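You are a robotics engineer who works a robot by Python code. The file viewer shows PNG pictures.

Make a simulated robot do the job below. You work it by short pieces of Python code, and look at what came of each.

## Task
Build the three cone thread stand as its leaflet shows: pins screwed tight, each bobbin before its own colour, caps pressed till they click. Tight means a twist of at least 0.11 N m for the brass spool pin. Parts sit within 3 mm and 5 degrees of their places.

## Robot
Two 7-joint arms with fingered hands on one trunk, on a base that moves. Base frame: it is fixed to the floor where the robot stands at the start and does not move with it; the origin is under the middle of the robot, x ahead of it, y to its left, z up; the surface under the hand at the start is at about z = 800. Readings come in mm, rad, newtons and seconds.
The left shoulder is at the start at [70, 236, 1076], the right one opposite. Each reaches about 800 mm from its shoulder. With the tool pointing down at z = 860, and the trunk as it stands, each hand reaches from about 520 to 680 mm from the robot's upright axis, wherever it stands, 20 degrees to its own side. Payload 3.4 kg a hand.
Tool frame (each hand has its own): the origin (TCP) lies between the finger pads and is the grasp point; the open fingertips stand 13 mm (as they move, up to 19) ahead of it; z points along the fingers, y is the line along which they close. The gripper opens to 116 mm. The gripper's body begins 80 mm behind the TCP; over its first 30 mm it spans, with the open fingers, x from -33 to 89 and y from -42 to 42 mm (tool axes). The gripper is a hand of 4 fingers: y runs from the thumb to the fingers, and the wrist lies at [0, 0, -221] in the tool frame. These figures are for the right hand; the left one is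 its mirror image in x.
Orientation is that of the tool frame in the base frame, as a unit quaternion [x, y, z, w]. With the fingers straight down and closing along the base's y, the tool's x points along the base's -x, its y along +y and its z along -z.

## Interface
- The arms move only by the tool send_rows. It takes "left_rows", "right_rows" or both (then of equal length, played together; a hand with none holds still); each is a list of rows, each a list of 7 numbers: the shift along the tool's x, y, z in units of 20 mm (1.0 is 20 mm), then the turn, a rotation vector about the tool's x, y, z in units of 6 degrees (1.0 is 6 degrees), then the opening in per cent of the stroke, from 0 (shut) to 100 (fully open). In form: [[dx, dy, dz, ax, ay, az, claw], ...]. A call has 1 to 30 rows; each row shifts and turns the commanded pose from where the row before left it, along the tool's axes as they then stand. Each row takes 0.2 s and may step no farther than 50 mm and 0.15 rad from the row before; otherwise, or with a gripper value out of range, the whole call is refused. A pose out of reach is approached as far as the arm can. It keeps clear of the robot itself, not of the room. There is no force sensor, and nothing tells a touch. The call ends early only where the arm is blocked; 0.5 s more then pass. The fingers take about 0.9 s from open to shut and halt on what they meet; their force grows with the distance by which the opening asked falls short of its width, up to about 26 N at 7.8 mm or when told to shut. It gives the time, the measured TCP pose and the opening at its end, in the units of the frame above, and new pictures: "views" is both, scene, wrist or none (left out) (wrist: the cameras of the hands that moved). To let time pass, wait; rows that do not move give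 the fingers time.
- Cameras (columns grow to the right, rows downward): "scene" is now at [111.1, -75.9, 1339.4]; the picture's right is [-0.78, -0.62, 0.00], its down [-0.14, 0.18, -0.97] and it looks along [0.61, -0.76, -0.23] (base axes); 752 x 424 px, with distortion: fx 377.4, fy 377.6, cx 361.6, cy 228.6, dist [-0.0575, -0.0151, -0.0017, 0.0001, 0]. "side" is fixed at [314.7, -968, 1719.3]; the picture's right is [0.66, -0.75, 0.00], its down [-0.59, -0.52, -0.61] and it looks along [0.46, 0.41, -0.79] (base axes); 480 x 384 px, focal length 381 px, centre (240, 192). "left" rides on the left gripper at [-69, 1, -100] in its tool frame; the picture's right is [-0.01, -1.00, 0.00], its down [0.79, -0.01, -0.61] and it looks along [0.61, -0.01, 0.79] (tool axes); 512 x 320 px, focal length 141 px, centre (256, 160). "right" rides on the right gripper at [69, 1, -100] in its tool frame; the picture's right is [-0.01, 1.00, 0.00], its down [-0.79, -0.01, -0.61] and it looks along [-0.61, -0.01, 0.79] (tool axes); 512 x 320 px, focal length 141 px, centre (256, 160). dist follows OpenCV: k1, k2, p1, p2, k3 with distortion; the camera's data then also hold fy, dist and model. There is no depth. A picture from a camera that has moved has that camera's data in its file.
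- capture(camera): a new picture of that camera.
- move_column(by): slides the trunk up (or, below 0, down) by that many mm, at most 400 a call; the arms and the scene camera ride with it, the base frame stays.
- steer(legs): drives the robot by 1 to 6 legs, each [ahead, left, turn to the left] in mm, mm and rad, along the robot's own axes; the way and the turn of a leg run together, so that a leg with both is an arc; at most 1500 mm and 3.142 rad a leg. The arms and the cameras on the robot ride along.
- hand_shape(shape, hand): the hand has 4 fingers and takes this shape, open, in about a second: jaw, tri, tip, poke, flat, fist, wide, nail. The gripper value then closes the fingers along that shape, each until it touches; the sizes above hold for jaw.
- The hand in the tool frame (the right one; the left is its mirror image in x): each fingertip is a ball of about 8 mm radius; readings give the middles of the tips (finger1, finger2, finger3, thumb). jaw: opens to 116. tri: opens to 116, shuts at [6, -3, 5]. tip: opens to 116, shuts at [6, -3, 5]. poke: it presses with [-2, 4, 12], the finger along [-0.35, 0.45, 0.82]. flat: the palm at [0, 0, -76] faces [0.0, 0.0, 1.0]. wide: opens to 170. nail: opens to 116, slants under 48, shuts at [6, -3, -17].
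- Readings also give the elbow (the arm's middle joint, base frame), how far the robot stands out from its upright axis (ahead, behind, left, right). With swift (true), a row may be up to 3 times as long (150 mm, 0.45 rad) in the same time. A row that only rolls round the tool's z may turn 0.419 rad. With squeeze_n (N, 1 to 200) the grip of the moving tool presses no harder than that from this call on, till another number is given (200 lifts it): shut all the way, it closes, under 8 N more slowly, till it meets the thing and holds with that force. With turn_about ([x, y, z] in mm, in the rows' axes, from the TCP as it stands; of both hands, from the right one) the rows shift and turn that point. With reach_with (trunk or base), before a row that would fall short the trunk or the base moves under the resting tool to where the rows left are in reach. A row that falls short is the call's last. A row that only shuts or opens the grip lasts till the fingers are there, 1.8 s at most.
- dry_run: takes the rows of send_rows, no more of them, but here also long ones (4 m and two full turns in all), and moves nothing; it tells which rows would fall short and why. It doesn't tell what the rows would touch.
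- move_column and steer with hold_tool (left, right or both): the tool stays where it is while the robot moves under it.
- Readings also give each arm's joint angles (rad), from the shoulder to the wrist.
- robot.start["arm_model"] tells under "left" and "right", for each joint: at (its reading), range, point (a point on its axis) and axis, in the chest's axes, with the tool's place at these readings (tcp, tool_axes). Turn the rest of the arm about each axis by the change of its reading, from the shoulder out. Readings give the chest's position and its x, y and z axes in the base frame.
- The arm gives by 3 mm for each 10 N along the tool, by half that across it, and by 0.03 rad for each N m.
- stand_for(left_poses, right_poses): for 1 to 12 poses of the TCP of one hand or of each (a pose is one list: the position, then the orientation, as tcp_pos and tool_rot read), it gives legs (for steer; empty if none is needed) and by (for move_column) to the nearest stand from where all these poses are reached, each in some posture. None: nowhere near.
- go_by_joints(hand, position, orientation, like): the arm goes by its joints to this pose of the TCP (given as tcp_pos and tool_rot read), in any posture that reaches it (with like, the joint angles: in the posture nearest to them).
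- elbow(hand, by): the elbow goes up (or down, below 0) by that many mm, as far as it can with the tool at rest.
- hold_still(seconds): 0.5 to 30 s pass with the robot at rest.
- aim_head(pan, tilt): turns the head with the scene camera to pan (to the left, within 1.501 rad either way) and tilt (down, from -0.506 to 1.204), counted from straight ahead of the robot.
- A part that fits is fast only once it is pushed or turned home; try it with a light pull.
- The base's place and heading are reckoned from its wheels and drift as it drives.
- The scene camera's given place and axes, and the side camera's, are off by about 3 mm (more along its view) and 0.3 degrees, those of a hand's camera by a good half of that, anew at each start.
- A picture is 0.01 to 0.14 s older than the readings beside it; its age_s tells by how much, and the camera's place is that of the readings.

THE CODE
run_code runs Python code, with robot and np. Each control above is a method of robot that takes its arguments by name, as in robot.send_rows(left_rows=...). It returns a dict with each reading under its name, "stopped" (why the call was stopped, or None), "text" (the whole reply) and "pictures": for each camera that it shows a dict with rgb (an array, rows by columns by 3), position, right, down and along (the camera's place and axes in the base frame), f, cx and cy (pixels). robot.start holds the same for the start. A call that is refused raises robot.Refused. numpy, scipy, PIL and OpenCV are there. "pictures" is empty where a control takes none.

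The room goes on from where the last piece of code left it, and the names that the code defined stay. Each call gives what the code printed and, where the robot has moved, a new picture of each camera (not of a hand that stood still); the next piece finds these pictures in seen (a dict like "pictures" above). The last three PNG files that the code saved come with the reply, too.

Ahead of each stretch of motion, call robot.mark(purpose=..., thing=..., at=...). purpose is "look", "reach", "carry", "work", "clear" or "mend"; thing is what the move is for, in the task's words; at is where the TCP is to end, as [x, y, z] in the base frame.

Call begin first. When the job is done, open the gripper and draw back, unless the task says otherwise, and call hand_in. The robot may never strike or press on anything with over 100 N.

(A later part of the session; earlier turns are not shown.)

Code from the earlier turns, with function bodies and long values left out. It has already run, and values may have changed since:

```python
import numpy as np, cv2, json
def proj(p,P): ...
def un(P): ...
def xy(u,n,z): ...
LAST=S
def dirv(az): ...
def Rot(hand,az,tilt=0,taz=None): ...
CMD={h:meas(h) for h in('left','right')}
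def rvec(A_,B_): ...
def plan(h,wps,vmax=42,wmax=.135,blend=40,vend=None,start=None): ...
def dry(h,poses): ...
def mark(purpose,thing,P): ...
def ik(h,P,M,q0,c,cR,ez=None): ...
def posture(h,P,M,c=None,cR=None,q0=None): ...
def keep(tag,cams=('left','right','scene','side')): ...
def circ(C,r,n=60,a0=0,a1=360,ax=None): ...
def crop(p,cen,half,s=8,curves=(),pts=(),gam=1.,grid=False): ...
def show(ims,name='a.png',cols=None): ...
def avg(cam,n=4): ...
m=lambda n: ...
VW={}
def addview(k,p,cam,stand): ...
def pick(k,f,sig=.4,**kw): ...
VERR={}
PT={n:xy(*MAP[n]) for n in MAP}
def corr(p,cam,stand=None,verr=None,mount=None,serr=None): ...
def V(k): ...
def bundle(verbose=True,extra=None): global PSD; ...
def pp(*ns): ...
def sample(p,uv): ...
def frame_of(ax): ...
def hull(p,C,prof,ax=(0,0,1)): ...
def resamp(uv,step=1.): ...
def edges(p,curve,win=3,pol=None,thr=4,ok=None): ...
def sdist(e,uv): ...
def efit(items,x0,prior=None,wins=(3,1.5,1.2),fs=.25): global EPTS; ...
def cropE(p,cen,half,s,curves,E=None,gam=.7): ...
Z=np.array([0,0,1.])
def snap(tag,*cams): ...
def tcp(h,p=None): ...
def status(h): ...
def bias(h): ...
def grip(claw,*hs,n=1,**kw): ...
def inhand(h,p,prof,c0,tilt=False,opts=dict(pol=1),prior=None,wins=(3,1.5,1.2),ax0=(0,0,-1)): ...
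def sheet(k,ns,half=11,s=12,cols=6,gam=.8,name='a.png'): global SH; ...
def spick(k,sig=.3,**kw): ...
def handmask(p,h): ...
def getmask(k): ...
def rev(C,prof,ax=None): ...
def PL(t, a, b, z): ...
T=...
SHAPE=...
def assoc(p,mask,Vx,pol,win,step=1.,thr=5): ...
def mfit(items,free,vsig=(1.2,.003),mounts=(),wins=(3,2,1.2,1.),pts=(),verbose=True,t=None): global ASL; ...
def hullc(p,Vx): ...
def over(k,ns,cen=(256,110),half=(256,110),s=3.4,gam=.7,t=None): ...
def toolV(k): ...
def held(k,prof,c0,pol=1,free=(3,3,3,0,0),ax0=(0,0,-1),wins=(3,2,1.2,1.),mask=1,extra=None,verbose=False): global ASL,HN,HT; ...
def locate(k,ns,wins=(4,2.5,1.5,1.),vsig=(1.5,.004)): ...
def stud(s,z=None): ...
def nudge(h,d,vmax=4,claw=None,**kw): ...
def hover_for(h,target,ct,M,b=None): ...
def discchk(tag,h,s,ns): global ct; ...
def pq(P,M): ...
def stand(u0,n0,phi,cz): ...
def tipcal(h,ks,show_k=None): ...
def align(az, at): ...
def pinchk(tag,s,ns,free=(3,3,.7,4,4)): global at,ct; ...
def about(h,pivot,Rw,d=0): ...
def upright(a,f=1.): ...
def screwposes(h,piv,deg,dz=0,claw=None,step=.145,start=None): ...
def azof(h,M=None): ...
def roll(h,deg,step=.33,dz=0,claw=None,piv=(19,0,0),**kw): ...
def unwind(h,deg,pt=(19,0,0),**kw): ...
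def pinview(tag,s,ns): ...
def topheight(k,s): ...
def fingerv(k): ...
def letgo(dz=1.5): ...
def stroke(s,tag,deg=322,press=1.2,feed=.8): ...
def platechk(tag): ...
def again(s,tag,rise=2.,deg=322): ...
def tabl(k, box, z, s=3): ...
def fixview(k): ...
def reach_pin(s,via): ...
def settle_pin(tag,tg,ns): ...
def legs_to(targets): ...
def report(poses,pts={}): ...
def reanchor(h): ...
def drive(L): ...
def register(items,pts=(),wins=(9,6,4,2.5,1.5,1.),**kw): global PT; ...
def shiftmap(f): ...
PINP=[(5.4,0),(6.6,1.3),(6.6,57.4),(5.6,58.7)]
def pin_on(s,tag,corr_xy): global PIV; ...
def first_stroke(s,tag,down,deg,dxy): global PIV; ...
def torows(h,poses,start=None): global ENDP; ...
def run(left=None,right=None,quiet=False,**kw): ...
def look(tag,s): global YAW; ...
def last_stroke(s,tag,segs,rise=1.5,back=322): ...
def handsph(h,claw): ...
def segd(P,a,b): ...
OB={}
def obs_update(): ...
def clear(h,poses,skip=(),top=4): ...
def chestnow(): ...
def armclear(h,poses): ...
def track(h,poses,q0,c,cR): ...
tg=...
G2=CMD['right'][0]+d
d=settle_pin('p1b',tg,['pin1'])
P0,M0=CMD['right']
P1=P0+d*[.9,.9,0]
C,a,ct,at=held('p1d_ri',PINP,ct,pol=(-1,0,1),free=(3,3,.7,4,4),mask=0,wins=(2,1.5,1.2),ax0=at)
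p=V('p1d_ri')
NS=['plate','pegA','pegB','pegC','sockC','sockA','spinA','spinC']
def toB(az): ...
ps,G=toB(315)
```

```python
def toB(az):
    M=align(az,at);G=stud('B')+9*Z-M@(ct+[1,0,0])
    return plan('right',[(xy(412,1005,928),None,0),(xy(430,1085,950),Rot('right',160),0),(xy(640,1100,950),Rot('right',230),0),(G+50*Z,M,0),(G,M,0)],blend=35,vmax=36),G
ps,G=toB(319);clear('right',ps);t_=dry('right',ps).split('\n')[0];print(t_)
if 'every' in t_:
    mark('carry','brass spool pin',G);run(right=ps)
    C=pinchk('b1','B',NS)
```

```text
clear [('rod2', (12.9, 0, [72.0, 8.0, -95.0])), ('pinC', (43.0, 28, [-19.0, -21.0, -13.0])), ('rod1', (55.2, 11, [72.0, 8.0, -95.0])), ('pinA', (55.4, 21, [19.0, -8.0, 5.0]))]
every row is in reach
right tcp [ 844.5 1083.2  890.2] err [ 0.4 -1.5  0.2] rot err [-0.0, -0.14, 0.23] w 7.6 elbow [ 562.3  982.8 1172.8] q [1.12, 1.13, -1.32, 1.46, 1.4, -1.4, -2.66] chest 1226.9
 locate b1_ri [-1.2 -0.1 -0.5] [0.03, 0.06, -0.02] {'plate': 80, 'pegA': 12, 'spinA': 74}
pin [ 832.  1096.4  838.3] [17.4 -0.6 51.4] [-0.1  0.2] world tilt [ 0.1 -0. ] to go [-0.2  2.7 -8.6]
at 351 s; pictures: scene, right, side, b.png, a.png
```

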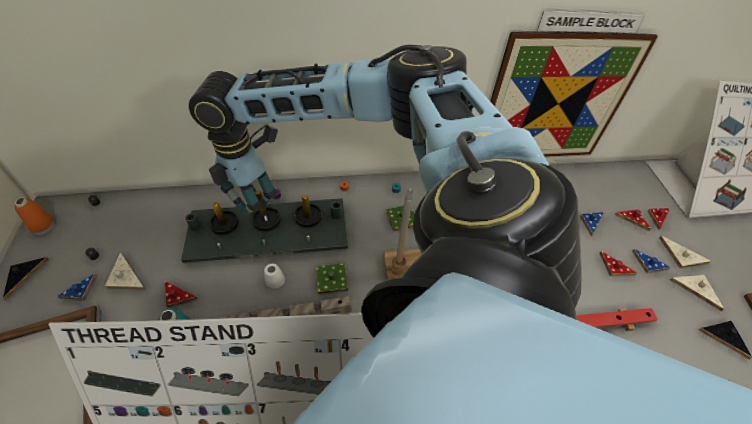

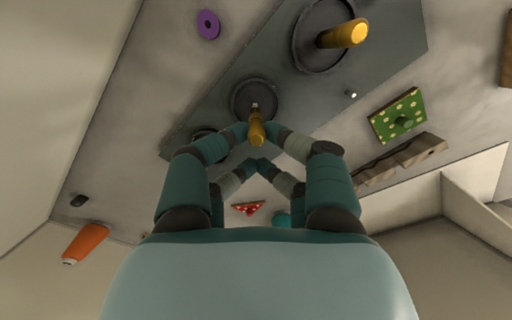

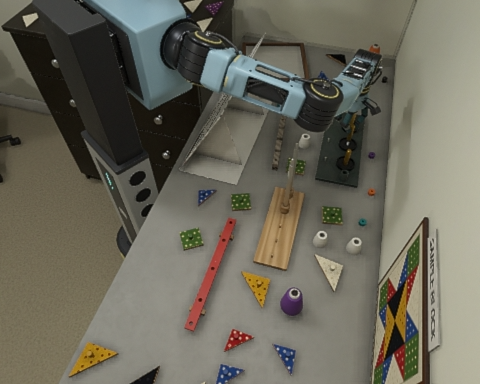

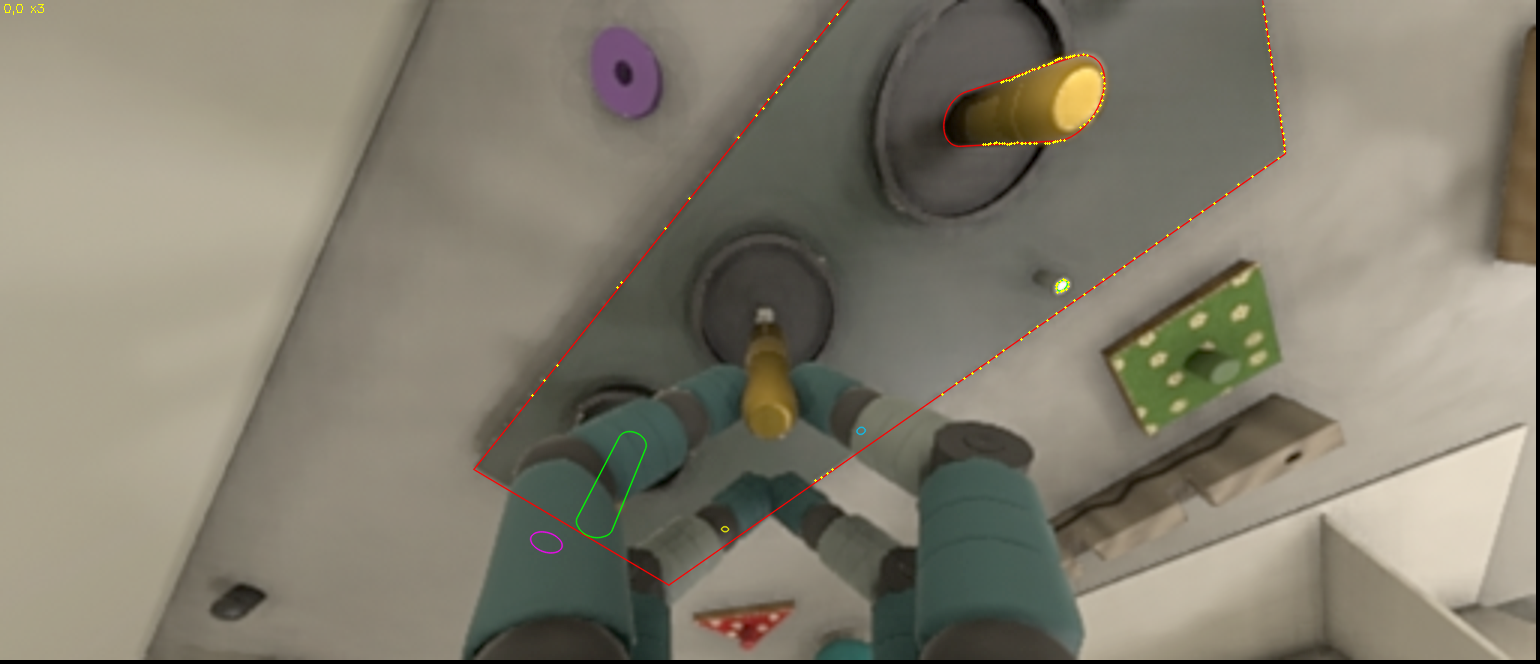

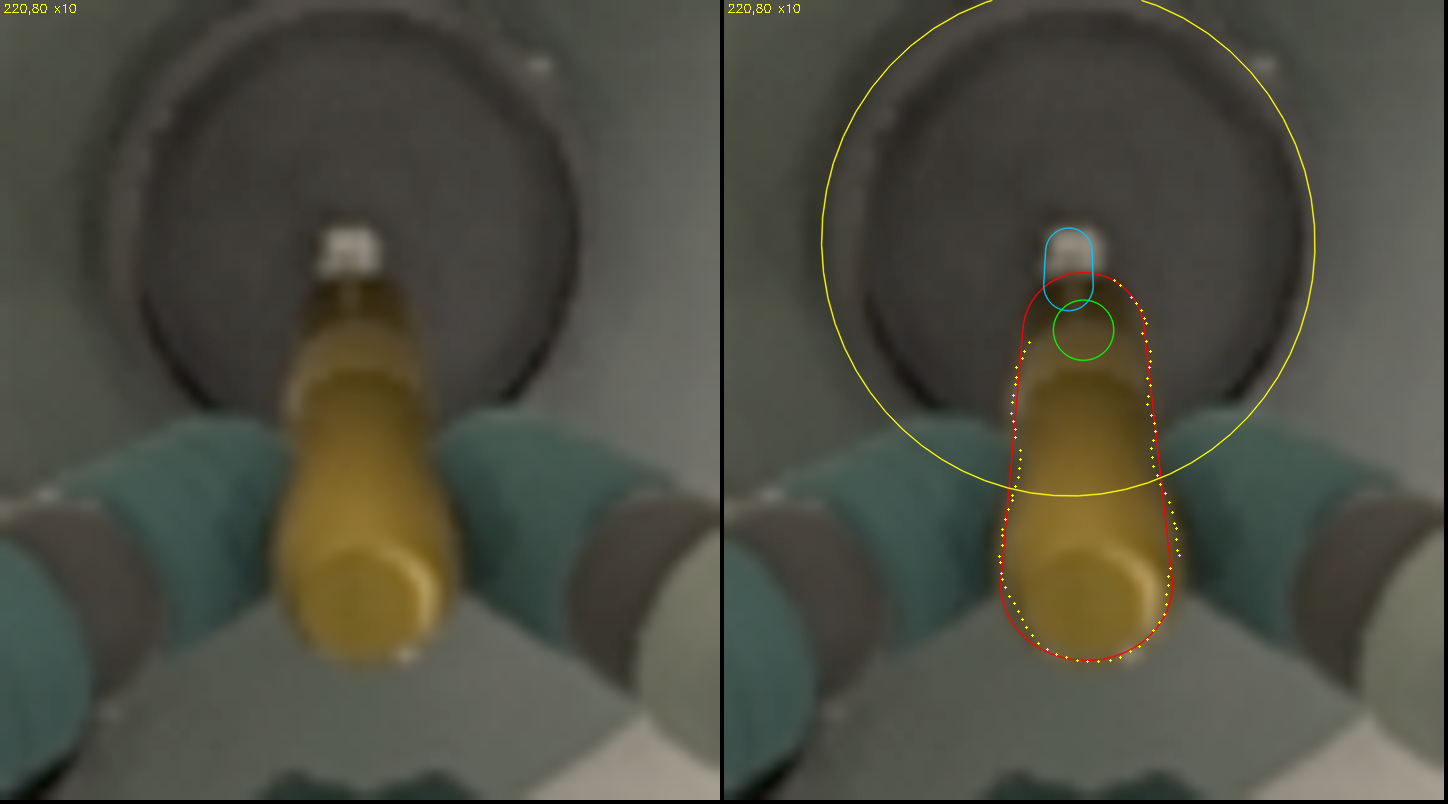

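```python
mark('carry','brass spool pin',CMD['right'][0]-15*Z)
pin_on('B','b1',CMD['right'][1]@np.array([1.2,-1.2,0])*[1,1,0])
status('right');p=V('b1b_ri');show([crop(p,(256,120),(36,40),10,gam=.7),cropE(p,(256,120),(36,40),10,[hullc(p,rev(stud('B',T['sH']-7),PINP,Z)),circ(stud('B',T['pH']+T['dH']),T['dR'])],np.zeros((0,2)),.7)],'c.png')
```

```text
b1b: az -91 top 80.6 toolz 874.8 (cmd 874.3) yaw -0.40 q7 -1.862 off [-1.1 -1.7] w 7.6 verr [-0.  -0.2  2.3] 0.31
free z offset was -0.3 pin foot would be -6.3
right tcp [ 849.3 1098.8  872.6] err [-1.  -1.9 -1.7] rot err [-0.0, -0.18, -0.08] w 7.6 elbow [ 571.7  982.  1159.5] q [1.07, 1.07, -1.26, 1.34, 1.37, -1.38, -1.86] chest 1226.9
at 355 s; pictures: scene, right, side, c.png
```

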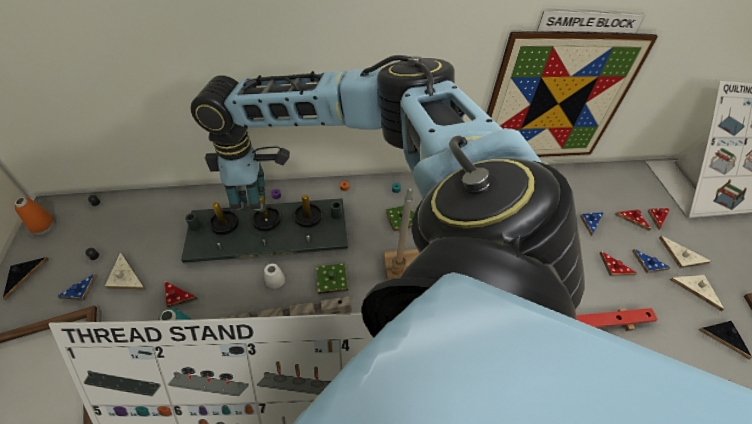

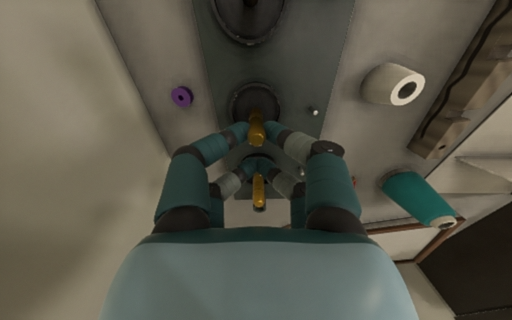

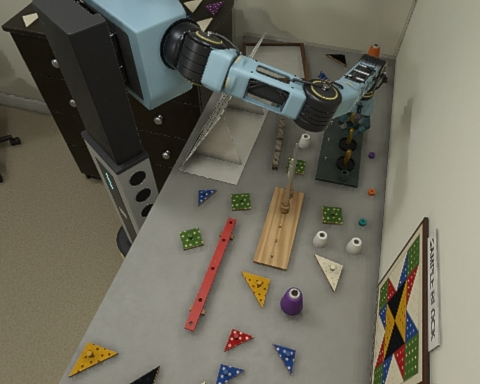

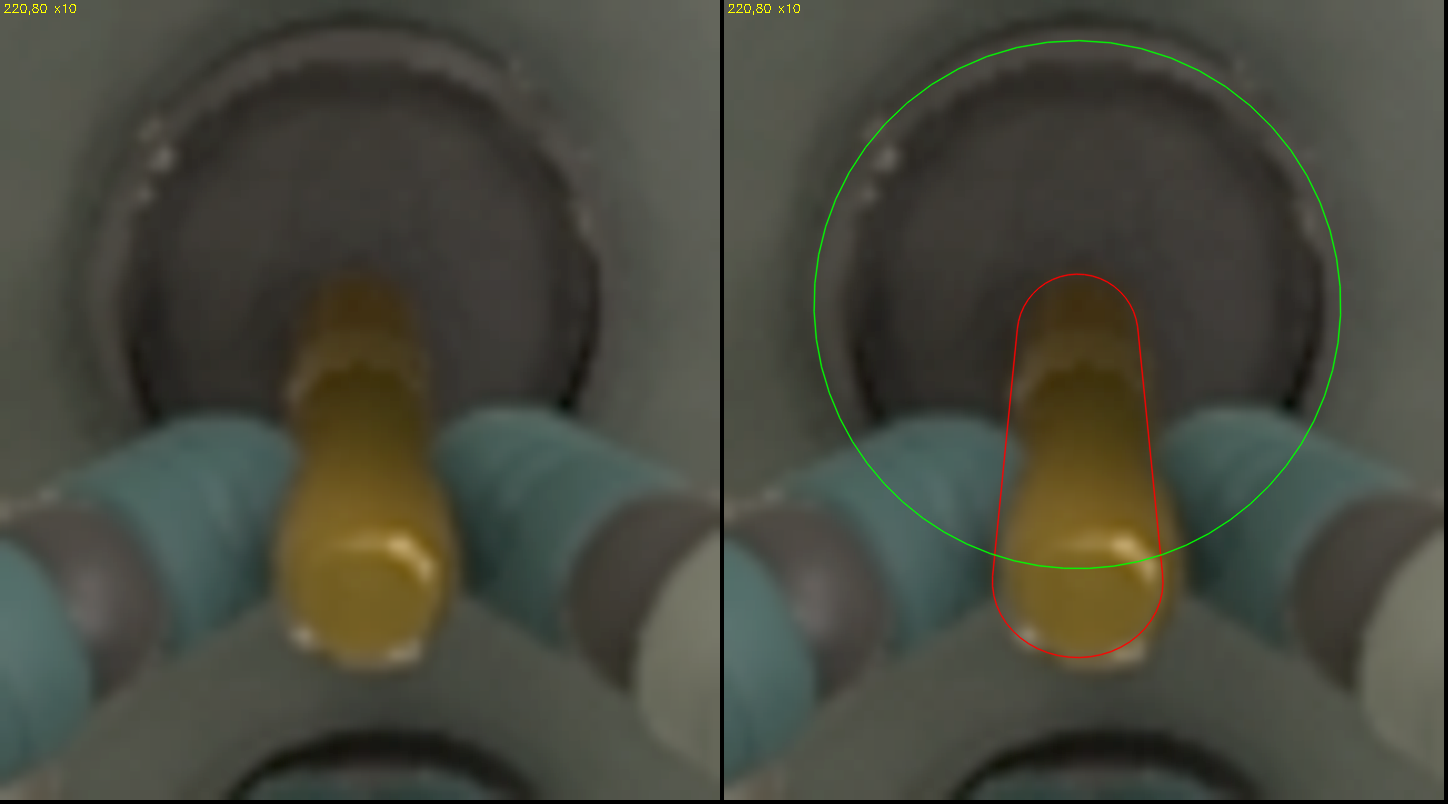

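```python
mark('work','brass spool pin',CMD['right'][0]-8*Z)
first_stroke('B','b2',7.2,272,np.array([-.5,-.8]))
status('right');show([over('b22_ri',NS,s=2)],'c.png')
```

```text
every row is in reach
b21: az -3 top 78.0 toolz 868.6 (cmd 866.4) yaw -0.54 q7 2.937 off [ 0.4 -0.9] w 7.3 verr [ 0.1 -0.6  0.8] 0.33
b22: az -3 top 78.3 toolz 869.0 (cmd 868.4) yaw -0.33 q7 2.937 off [-0.3 -0.1] w 29.5 verr [-0.4 -0.2  1.4] 0.20
right tcp [ 835.3 1081.5  867.7] err [ 1.1 -0.9 -0.7] rot err [-0.13, 0.28, -0.18] w 29.7 elbow [ 548.   977.5 1152.1] q [0.9, 1.12, -1.1, 1.47, 1.3, -1.4, 2.94] chest 1228.4
at 366 s; pictures: scene, right, side, c.png
```

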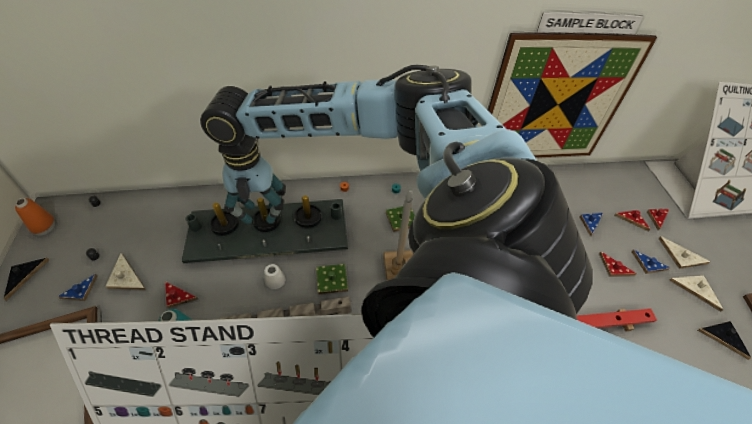

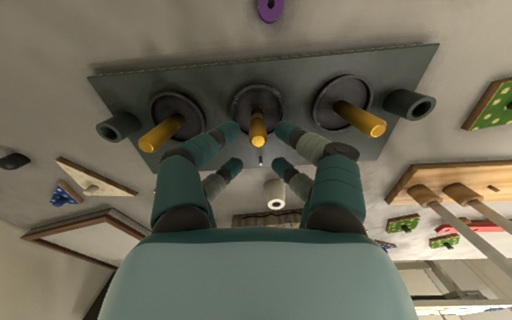

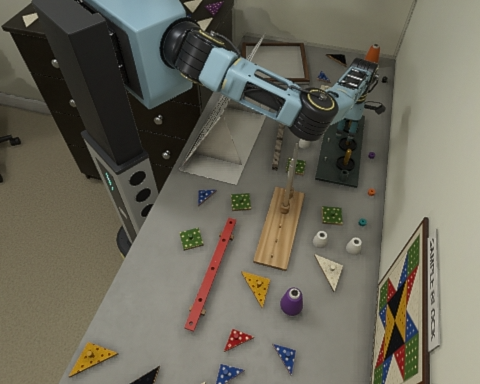

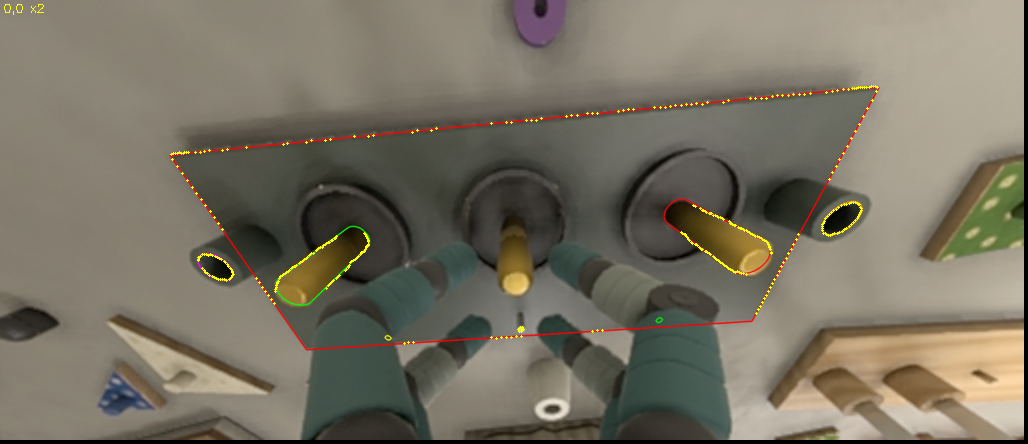

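```python
again('B','b3',rise=1.);status('right')
if un(LAST['right_elbow'])[2]>1125:
    again('B','b4');status('right')
```

```text
b30: az -41 top 77.5 toolz 870.6 (cmd 869.5) yaw -0.21 q7 -2.686 off [0.2 0.6] w 29.8 verr [ 0.3 -0.5  1.1] 0.10
b31: az -3 top 77.0 toolz 868.6 (cmd 867.4) yaw -0.19 q7 2.937 off [ 0.  -0.3] w 8.0 verr [-0.4 -0.2  1.4] 0.24
[[19.4, 10.7, 4.0], [-19.3, 4.8, 3.1], [-18.8, -5.7, 2.8], [18.8, -10.8, 3.0]]
b32: az -3 top 77.1 toolz 868.3 (cmd 867.4) yaw -0.06 q7 2.939 off [ 0.3 -0.1] w 27.8 verr [-0.7 -0.1  1.4] 0.10
right tcp [ 834.  1080.4  867.1] err [ 0.1 -2.  -0.3] rot err [0.06, 0.06, 0.04] w 27.8 elbow [ 550.7  978.1 1149.1] q [0.88, 1.12, -1.09, 1.47, 1.3, -1.4, 2.94] chest 1230.9
b40: az -41 top 76.9 toolz 870.7 (cmd 869.3) yaw -0.10 q7 -2.69 off [-0.7  0.2] w 28.3 verr [-1.3  0.5 -0. ] -0.02
b41: az -3 top 76.1 toolz 868.6 (cmd 867.3) yaw 0.13 q7 2.944 off [ 2.7 -0.1] w 6.7 verr [-0.9  0.1  1.2] 0.34
[[19.0, 11.7, 3.7], [-19.1, 5.5, 6.0], [-19.3, -4.0, 5.3], [18.3, -10.6, 3.2]]
b42: az -3 top 76.3 toolz 867.5 (cmd 867.3) yaw 0.11 q7 2.937 off [-0.4  0.2] w 27.1 verr [-1.2 -0.4  2.2] 0.17
right tcp [ 834.8 1081.3  865.5] err [ 0.7 -0.7 -1.8] rot err [0.09, -0.04, 0.28] w 27.1 elbow [ 553.3  978.2 1146.6] q [0.88, 1.11, -1.08, 1.47, 1.3, -1.4, 2.94] chest 1226.9
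at 401 s; pictures: scene, side
```

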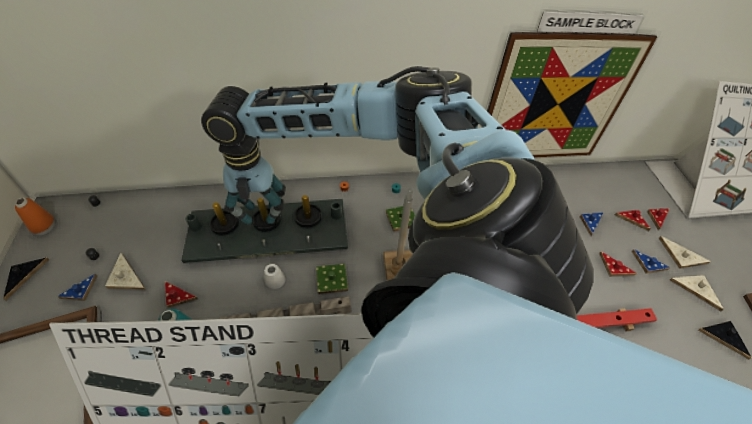

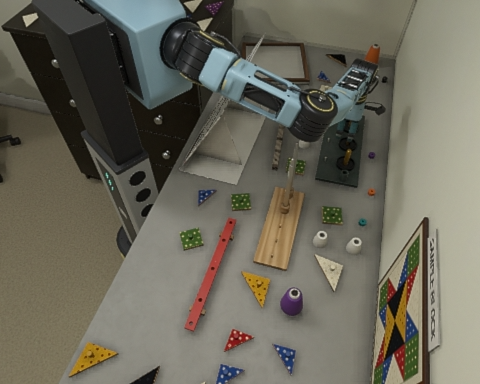

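```python
last_stroke('B','b5',[161,161],rise=1.2);status('right')
show([over('b5r_ri',NS,s=2)],'c.png')
```

```text
b50: az -41 top 75.4 toolz 868.8 (cmd 868.4) yaw -0.17 q7 -2.684 off [ 1.2 -0.1] w 27.1 verr [-1.4 -0.8  0.8] 0.09
b5g: az -41 top 75.6 toolz 866.9 (cmd 868.4) yaw -0.13 q7 -2.686 off [-0.6 -0.5] w 7.4 verr [-0.5  0.5  1. ] 0.09
b5s0: az 158 top 75.4 toolz 867.6 (cmd 867.3) yaw -0.23 q7 0.003 off [ 0.1 -0.4] w 7.2 verr [ 0.1 -1.3  1.9] 0.29
b5s1: az -3 top 75.4 toolz 867.0 (cmd 867.3) yaw -0.42 q7 2.93 off [ 0.1 -0.7] w 7.2 verr [ 0.1 -0.7  1.2] 0.26
b5r: az -3 top 75.5 toolz 867.3 (cmd 867.3) yaw -0.27 q7 2.93 off [-0.1 -0.7] w 29.0 verr [ 0.1 -0.8  1.6] 0.11
turned 322 spring-back 0.16
right tcp [ 832.6 1081.5  865.8] err [-1.1 -1.4 -1.5] rot err [0.03, 0.01, -0.15] w 29.0 elbow [ 549.1  977.3 1147.9] q [0.87, 1.11, -1.07, 1.47, 1.29, -1.4, 2.93] chest 1229.5
at 419 s; pictures: scene, side, c.png
```

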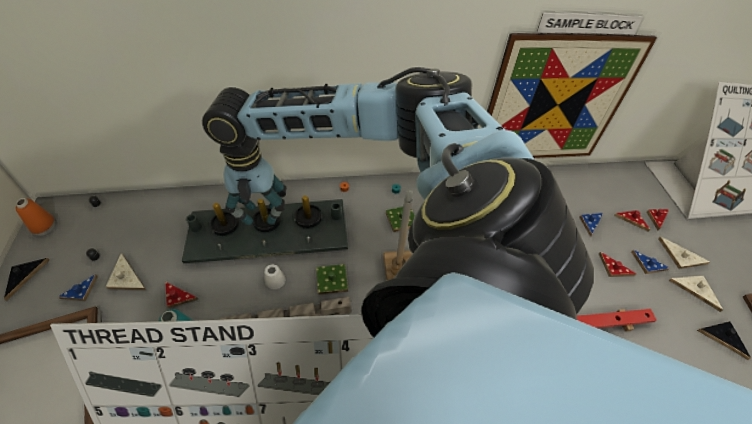

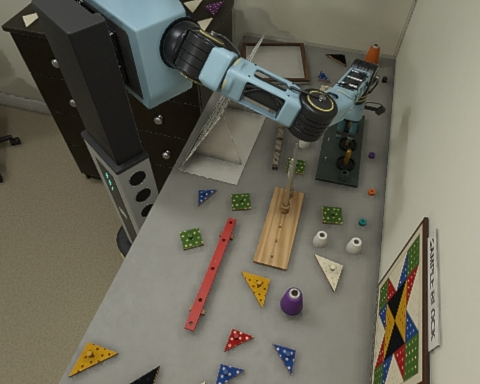

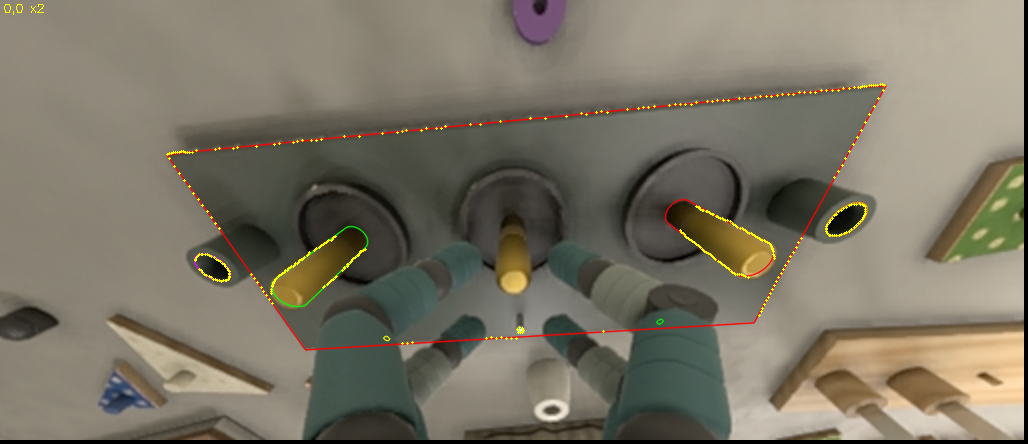

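```python
last_stroke('B','b6',[240,45,37],rise=1.0);status('right')
show([over('b6r_ri',NS,s=2)],'c.png')
```

```text
b60: az -41 top 74.9 toolz 868.8 (cmd 868.3) yaw -0.06 q7 -2.693 off [-0.7  0.8] w 28.7 verr [-2.3 -1.  -0.2] -0.05
b6g: az -41 top 74.7 toolz 867.9 (cmd 868.3) yaw -0.16 q7 -2.69 off [-0.2 -0.1] w 7.1 verr [-1.  -0.6  0.7] -0.00
b6s0: az 79 top 73.8 toolz 867.3 (cmd 867.3) yaw -0.47 q7 1.456 off [-0.6 -0.1] w 7.2 verr [-0.5 -1.3  1.1] 0.29
b6s1: az 34 top 74.7 toolz 867.4 (cmd 867.3) yaw -0.42 q7 2.276 off [0.3 0.2] w 7.3 verr [ 0.1 -0.6  1.7] 0.20
b6s2: az -3 top 74.4 toolz 867.3 (cmd 867.3) yaw -0.35 q7 2.936 off [ 3.9 -0.9] w 7.1 verr [-0.9 -0.3  1.4] 0.32
b6r: az -3 top 75.0 toolz 867.5 (cmd 867.3) yaw 0.03 q7 2.934 off [-0.1 -0.4] w 27.6 verr [-1.5 -0.6  0.1] 0.05
turned 322 spring-back 0.38
right tcp [ 834.4 1081.2  867.7] err [ 0.4 -1.3  0.4] rot err [0.18, -0.05, 0.08] w 27.6 elbow [ 551.2  976.8 1149.8] q [0.88, 1.12, -1.08, 1.47, 1.3, -1.4, 2.93] chest 1229.1
at 439 s; pictures: scene, side, c.png
```

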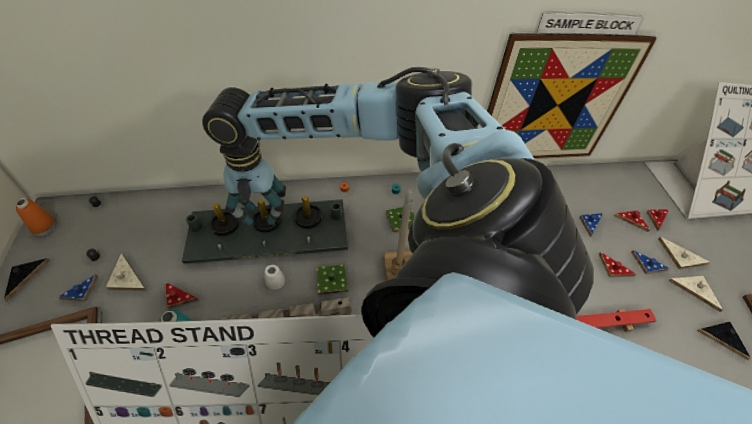

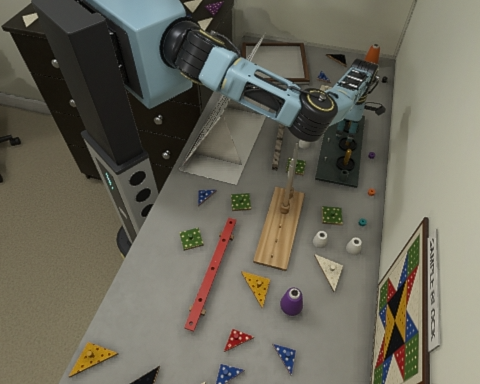

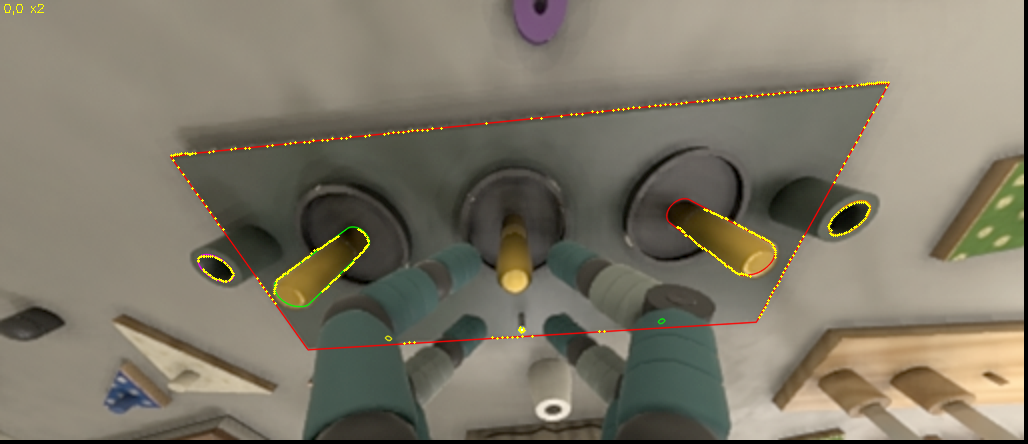

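```python
last_stroke('B','b7',[22,22],rise=.8,back=70);status('right')
```

```text
b70: az 67 top 74.3 toolz 869.0 (cmd 868.1) yaw 0.03 q7 1.674 off [-0.1 -0.6] w 27.6 verr [0.7 0.  1. ] -0.04
b7g: az 67 top 74.1 toolz 868.1 (cmd 868.1) yaw 0.17 q7 1.677 off [ 0.5 -1. ] w 8.2 verr [ 0.2 -0.9  0.7] -0.02
b7s0: az 45 top 74.1 toolz 867.4 (cmd 867.1) yaw -0.70 q7 2.072 off [-0.5 -0.3] w 8.3 verr [ 0.8 -0.8  0.5] 0.25
b7r: az 45 top 74.1 toolz 868.0 (cmd 867.1) yaw -0.24 q7 2.077 off [-0.2  0.5] w 28.0 verr [ 1.5 -0.6  0.4] 0.04
turned 22 spring-back 0.47
right tcp [ 818.3 1086.6  867.5] err [-1.4 -1.2  0.4] rot err [-0.17, -0.27, -0.19] w 28.0 elbow [ 540.2  978.2 1158.4] q [0.89, 1.16, -1.12, 1.48, 1.33, -1.38, 2.08] chest 1228.2
at 446 s; pictures: scene, right, side
```

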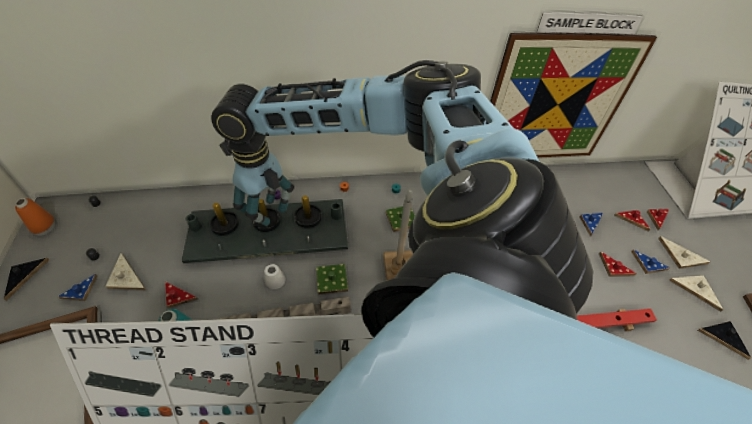

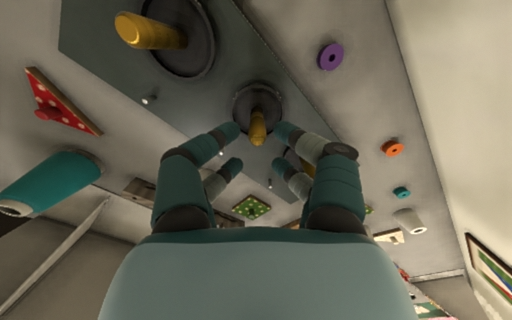

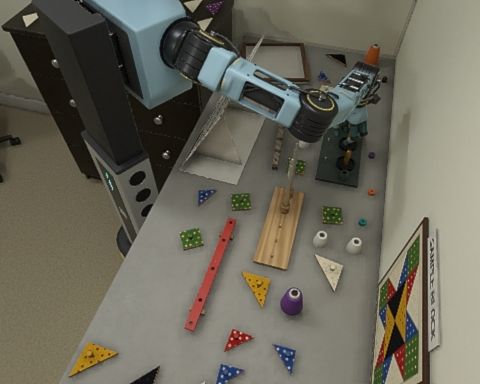

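```python
for s in '12':
    q_=un(PT['w'+s]);T[f'w{s}u'],T[f'w{s}n']=q_[:2]
    SHAPE['w'+s]=(lambda t,s=s:rev(xy(t[f'w{s}u'],t[f'w{s}n'],t['zt']),[(t['wR'],0),(t['wr'],t['wH'])]),None)
    SHAPE[f'w{s}h']=(lambda t,s=s:rev(xy(t[f'w{s}u'],t[f'w{s}n'],t['zt']),[(t['wh'],t['wH'])]),1)
SHAPE['spinB']=(lambda t:rev(PL(t,0,0,0),[(t['pR'],16),(t['pR'],t['tB']-1.2),(t['pR']-.9,t['tB'])]),(-1,0,1))
print([k for k in VW if k[0]=='b'])
vs=['b1b_ri','b5s0_ri','b6r_ri']
mfit({k:NS+['w1','w1h'] for k in vs},dict(w1u=4,w1n=4,wR=.5,wr=.5,wH=1,wh=.3),vsig=(1.5,.004),wins=(4,2.5,1.5,1))
ims=[]
for k in vs:
    p=V(k);c_=proj(p,xy(T['w1u'],T['w1n'],820));ims.append(over(k,['w1','w1h'],c_,(45,40),5))
show(ims+[over('b5s0_ri',NS,s=1.5)],'c.png',cols=3)
```

```text
['b_le', 'b_ri', 'ba0_ri', 'ba1_ri', 'ba2_ri', 'bb0_ri', 'bbg_ri', 'bbs0_ri', 'bbs1_ri', 'bbs2_ri', 'bbs3_ri', 'bbr_ri', 'b1_ri', 'b1b_ri', 'b21_ri', 'b22_ri', 'b30_ri', 'b31_ri', 'b32_ri', 'b40_ri', 'b41_ri', 'b42_ri', 'b50_ri', 'b5g_ri', 'b5s0_ri', 'b5s1_ri', 'b5r_ri', 'b60_ri', 'b6g_ri', 'b6s0_ri', 'b6s1_ri', 'b6s2_ri', 'b6r_ri', 'b70_ri', 'b7g_ri', 'b7s0_ri', 'b7r_ri']
med 0.181 n 1250 w1u=808.88±0.14 w1n=961.41±0.25 wR=19.71±0.12 wr=13.21±0.08 wH=36.79±0.18 wh=7.31±0.07
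  verr b1b_ri [-0.1 -0.4  2.3] [-0.09, 0.11, 0.32]
  verr b5s0_ri [ 0.1 -1.3  1.9] [-0.11, 0.03, 0.29]
  verr b6r_ri [-1.5 -0.6  0.1] [-0.15, -0.13, 0.05]
at 446 s; pictures: c.png
```

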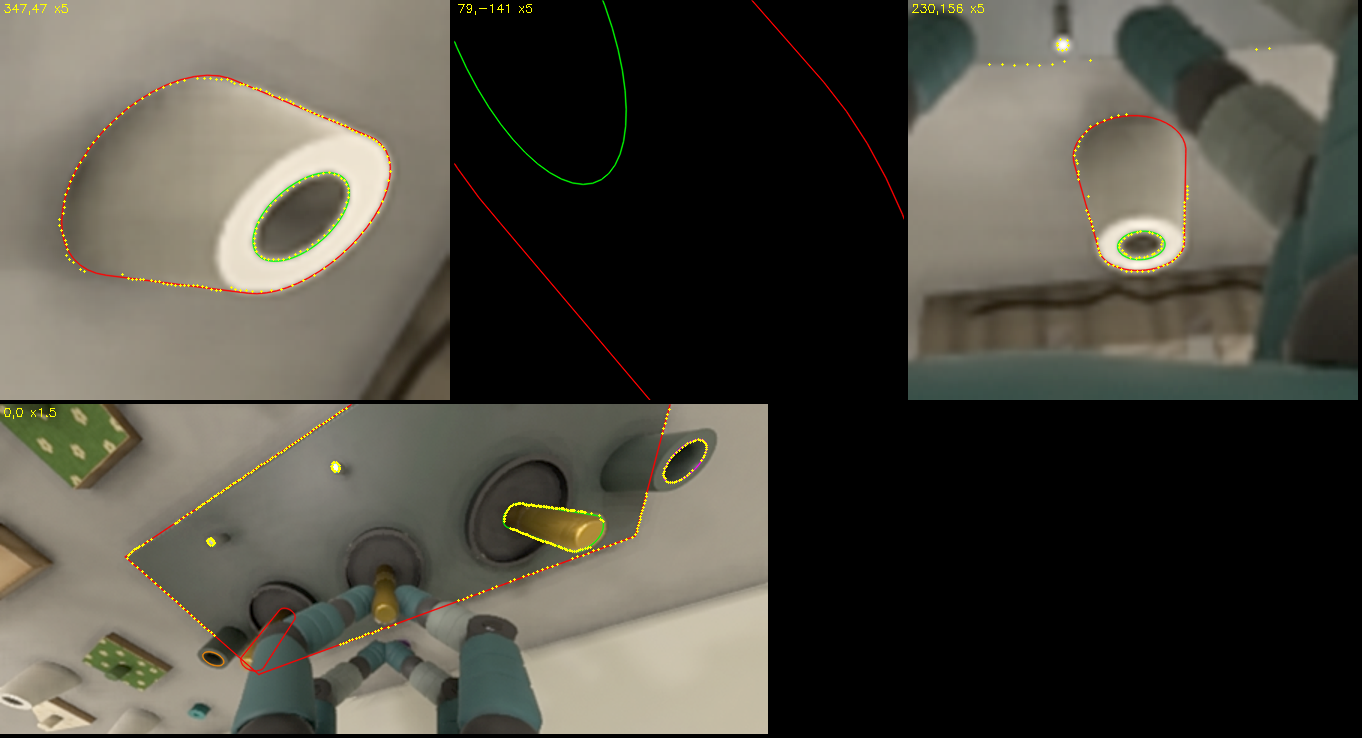

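```python
OB['pinB']=(stud('B',20),stud('B',68),6.5)
CEN=np.array([-.8,.3,5.5]);NS=['plate','pegA','pegB','pegC','sockC','sockA','spinA','spinB','spinC']
def go(h,wps,purpose,thing,skip=(),minc=4,**kw):
    ps=plan(h,wps,**kw);print(len(ps),'rows');clear(h,ps,skip);m_=armclear(h,ps);t_=dry(h,ps).split('\n')[0];print(t_)
    cl=min(min((segd(P+handsph(h,c_)[:,:3]@M.T,a,b)-handsph(h,c_)[:,3]-r).min() for n_,(a,b,r) in OB.items() if n_ not in skip) for P,M,c_ in ps)
    assert 'every' in t_ and m_>8 and cl>minc,'not run'
    mark(purpose,thing,ps[-1][0]);return run(**{h:ps})
def settle(tag,h,tg,ns,pt,wins=(4,2.5,1.5,1.)):
    snap(tag,h);k=tag+'_'+h[:2];mfit({k:ns},{},vsig=(2,.003),verbose=False,wins=wins);P,M=toolV(k);d=tg-(P+M@pt);print('target from grasp point (tool)',M.T@d,'verr',un(VERR[k][:3]),{n:len(e) for kk,n,e in ASL});return d
M=Rot('right',95);tg=xy(T['w1u'],T['w1n'],T['zt']+14);G=tg-M@CEN
P0=CMD['right'][0]
go('right',[(P0+36*Z,None,26),(G+85*Z,M,40),(G+42*Z,None,40)],'reach','white cone holder',blend=25,vmax=36)
d=settle('w1a','right',tg,['w1','w1h','plate'],CEN);show([over('w1a_ri',['w1','w1h','plate'],s=2)],'c.png')
```

```text
11 rows
 clear [('pinB', (8.3, 0, [19.0, -22.0, 5.0])), ('pinA', (30.4, 0, [-19.0, 32.0, -13.0])), ('pinC', (54.6, 0, [19.0, -32.0, -13.0])), ('wall', (70.8, 0, [72.0, 8.0, -95.0]))]
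 arm [('rod1', (57, 10, 10)), ('rod2', (72, 10, 9)), ('leaf', (92, 0, 2))] max ik err 0.0 end q [0.83, 1.26, -1.2, 1.96, 1.24, -1.34, 1.62] elbow [ 515.6  973.1 1163.4]
every row is in reach
right tcp [809.  960.4 863.7] err [-0.8 -0.8  0.9] rot err [0.1, -0.11, -0.09] w 45.9 elbow [ 512.1  973.9 1162.3] q [0.81, 1.26, -1.18, 1.96, 1.23, -1.34, 1.62] chest 1230.4
target from grasp point (tool) [ 0.4  1.3 43.6] verr [-0.2 -0.6  0.9] {'w1': 98, 'w1h': 45, 'plate': 74}
at 449 s; pictures: scene, right, side, c.png
```

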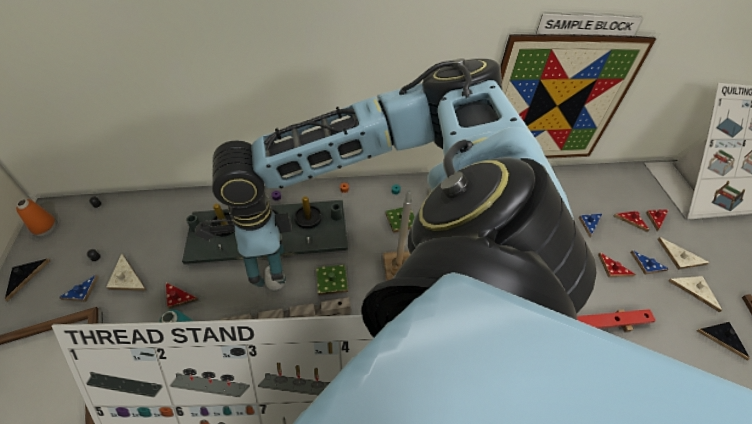

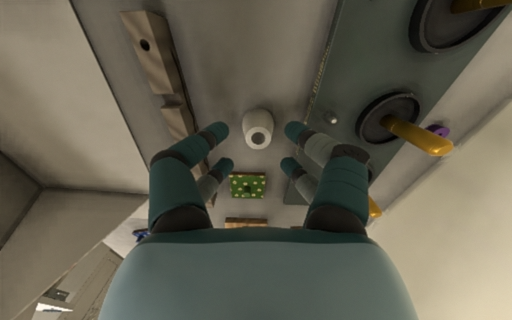

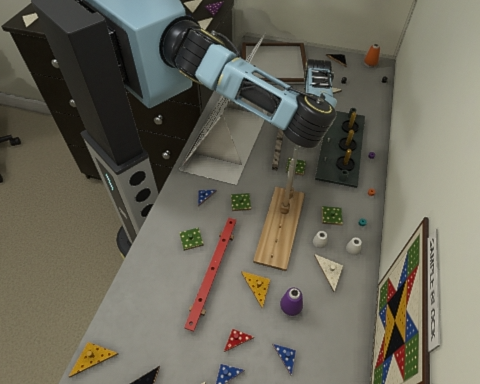

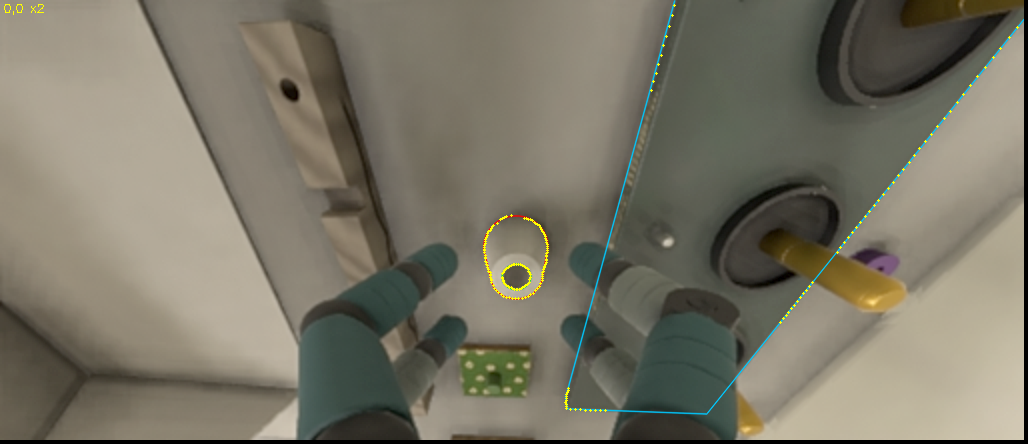

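```python
G=CMD['right'][0]+d;mark('reach','white cone holder',G)
ps=plan('right',[(CMD['right'][0]+d*[1,1,.3],None,40),(G,None,38)],vmax=18,blend=8)
run(right=ps+[(G,ps[-1][1],0)]*2,squeeze_n=14);print(LAST['right_fingertips'])
mark('carry','white cone holder',G+40*Z)
run(right=plan('right',[(G+40*Z,None,0)],vmax=16));print(LAST['right_fingertips'])
WP=[(T['wR'],0),(T['wr'],T['wH'])];WX=[([(T['wh'],T['wH'])],1,0)]
def wchk(tag,c0,a0,ns=None,free=(3,3,1.5,4,4)):
    snap(tag,'right');k=tag+'_ri'
    if ns: locate(k,ns)
    i0=over(k,ns,s=1.6) if ns else None
    C,a,ct,at=held(k,WP,c0,pol=None,free=free,ax0=a0,wins=(3,2,1.2,1.),mask=1,extra=WX);p=V(k)
    print('holder',un(C),ct,np.degrees(at[:2]),'world tilt',np.degrees(un(a)[:2]) if 0 else np.degrees([a@dirv(90),a@dirv(0)]).round(1),{n:len(e) for kk,n,e in ASL})
    show([cropE(p,(256,145),(50,45),7,[hullc(p,SHAPE[n][0](HT)) for n in HN],np.vstack([e for _,_,e in ASL]),.9)]+([i0] if ns else []),'c.png');return C,a,ct,at
C,a,ct,at=wchk('w1b',CEN+[0,0,14],(0,0,-1))
```

```text
right tcp [809.1 960.9 818. ] err [-1.2 -1.4 -1.2] rot err [-0.04, -0.0, 0.03] w 11.4 elbow [ 519.6  972.5 1145.9] q [0.74, 1.2, -1.22, 1.88, 1.16, -1.25, 1.61] chest 1230.4
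[[19.1, 10.6, 4.8], [-19.4, 9.7, 3.5], [-19.0, -10.3, 3.4], [19.5, -12.0, 2.7]]
right tcp [809.  961.9 858.7] err [-1.3 -0.4 -0.5] rot err [0.03, 0.09, 0.0] w 10.9 elbow [ 514.3  970.7 1159.4] q [0.79, 1.25, -1.17, 1.96, 1.22, -1.34, 1.62] chest 1230.4
[[19.1, 10.6, 4.8], [-19.4, 9.7, 3.5], [-19.0, -10.3, 3.4], [19.5, -12.0, 2.7]]
holder [808.1 963.4 839.4] [-1.1  1.4 19.3] [ 1.3 -1.8] world tilt [ 1.  -1.9] {'held': 21, 'held0': 48}
at 454 s; pictures: scene, right, side, c.png
```

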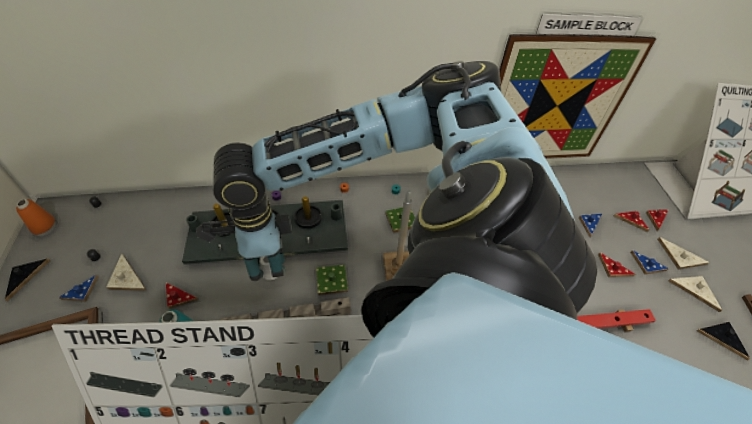

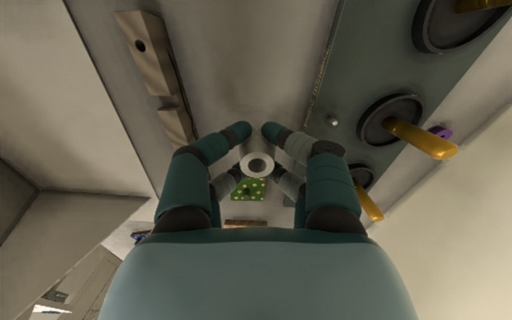

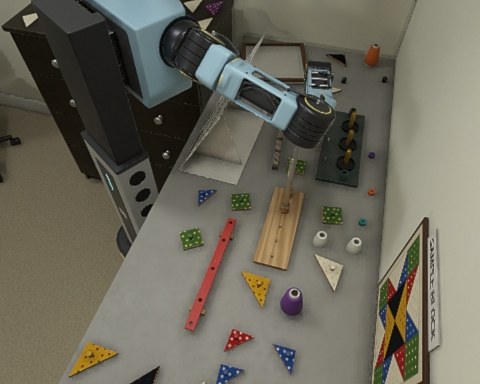

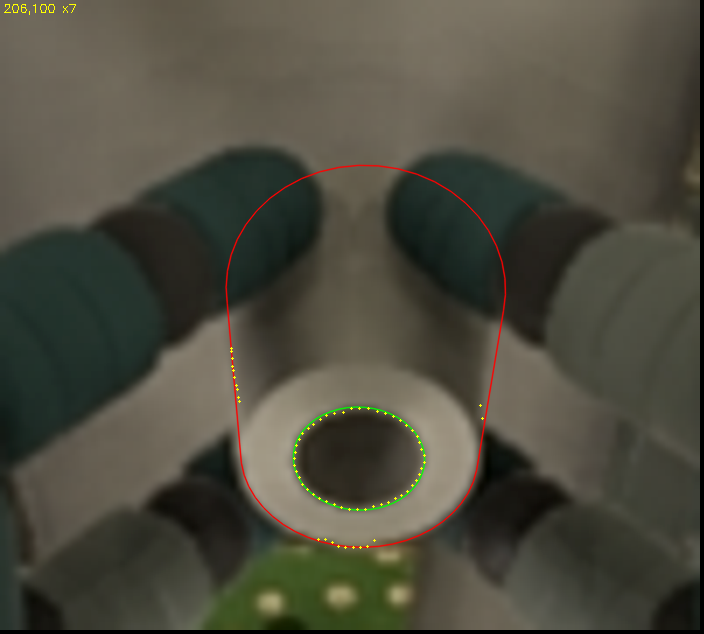

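```python
ct=np.array([-.5,.5,19.3]);at=np.array([0,0,-1.])
M=Rot('right',160);G=stud('C',T['tC']+6)-M@ct;P0=CMD['right'][0]
go('right',[(P0+50*Z+xy(15,20,0)-xy(0,0,0),None,0),(G+24*Z,M,0),(G,None,0)],'carry','white cone holder',blend=30,vmax=34)
C,a,ct2,at2=wchk('w1c',ct,at,NS);print('to go',un(stud('C',T['tC'])-C))
```

```text
13 rows
 clear [('pinC', (18.8, 12, [-19.0, 8.0, 5.0])), ('pinB', (52.2, 6, [-19.0, 8.0, 5.0])), ('wall', (79.9, 11, [-39.0, 12.0, -137.0])), ('pinA', (94.0, 0, [-19.0, 47.0, -48.0]))]
 arm [('rod1', (60, 0, 10)), ('rod2', (74, 0, 9)), ('leaf', (91, 12, 2))] max ik err 0.0 end q [1.14, 0.81, -1.17, 1.07, 1.28, -1.49, -0.0] elbow [ 645.2  966.9 1154. ]
every row is in reach
right tcp [ 919.  1096.4  900.8] err [-0.3 -0.  -0. ] rot err [0.07, -0.35, 0.12] w 10.2 elbow [ 638.   969.1 1152.7] q [1.13, 0.82, -1.17, 1.11, 1.27, -1.5, 0.03] chest 1231.5
 locate w1c_ri [-0.8 -2.2 -0.7] [0.07, 0.26, 0.17] {'plate': 147, 'pegA': 9, 'pegB': 11, 'pegC': 13, 'sockC': 36, 'sockA': 21, 'spinC': 14}
holder [ 917.6 1093.1  881.5] [ 0.7 -0.5 18.5] [0.1 0.9] world tilt [1.3 0.1] {'held': 24, 'held0': 48}
to go [ 2.   3.8 -5.9]
at 457 s; pictures: scene, right, side, c.png
```

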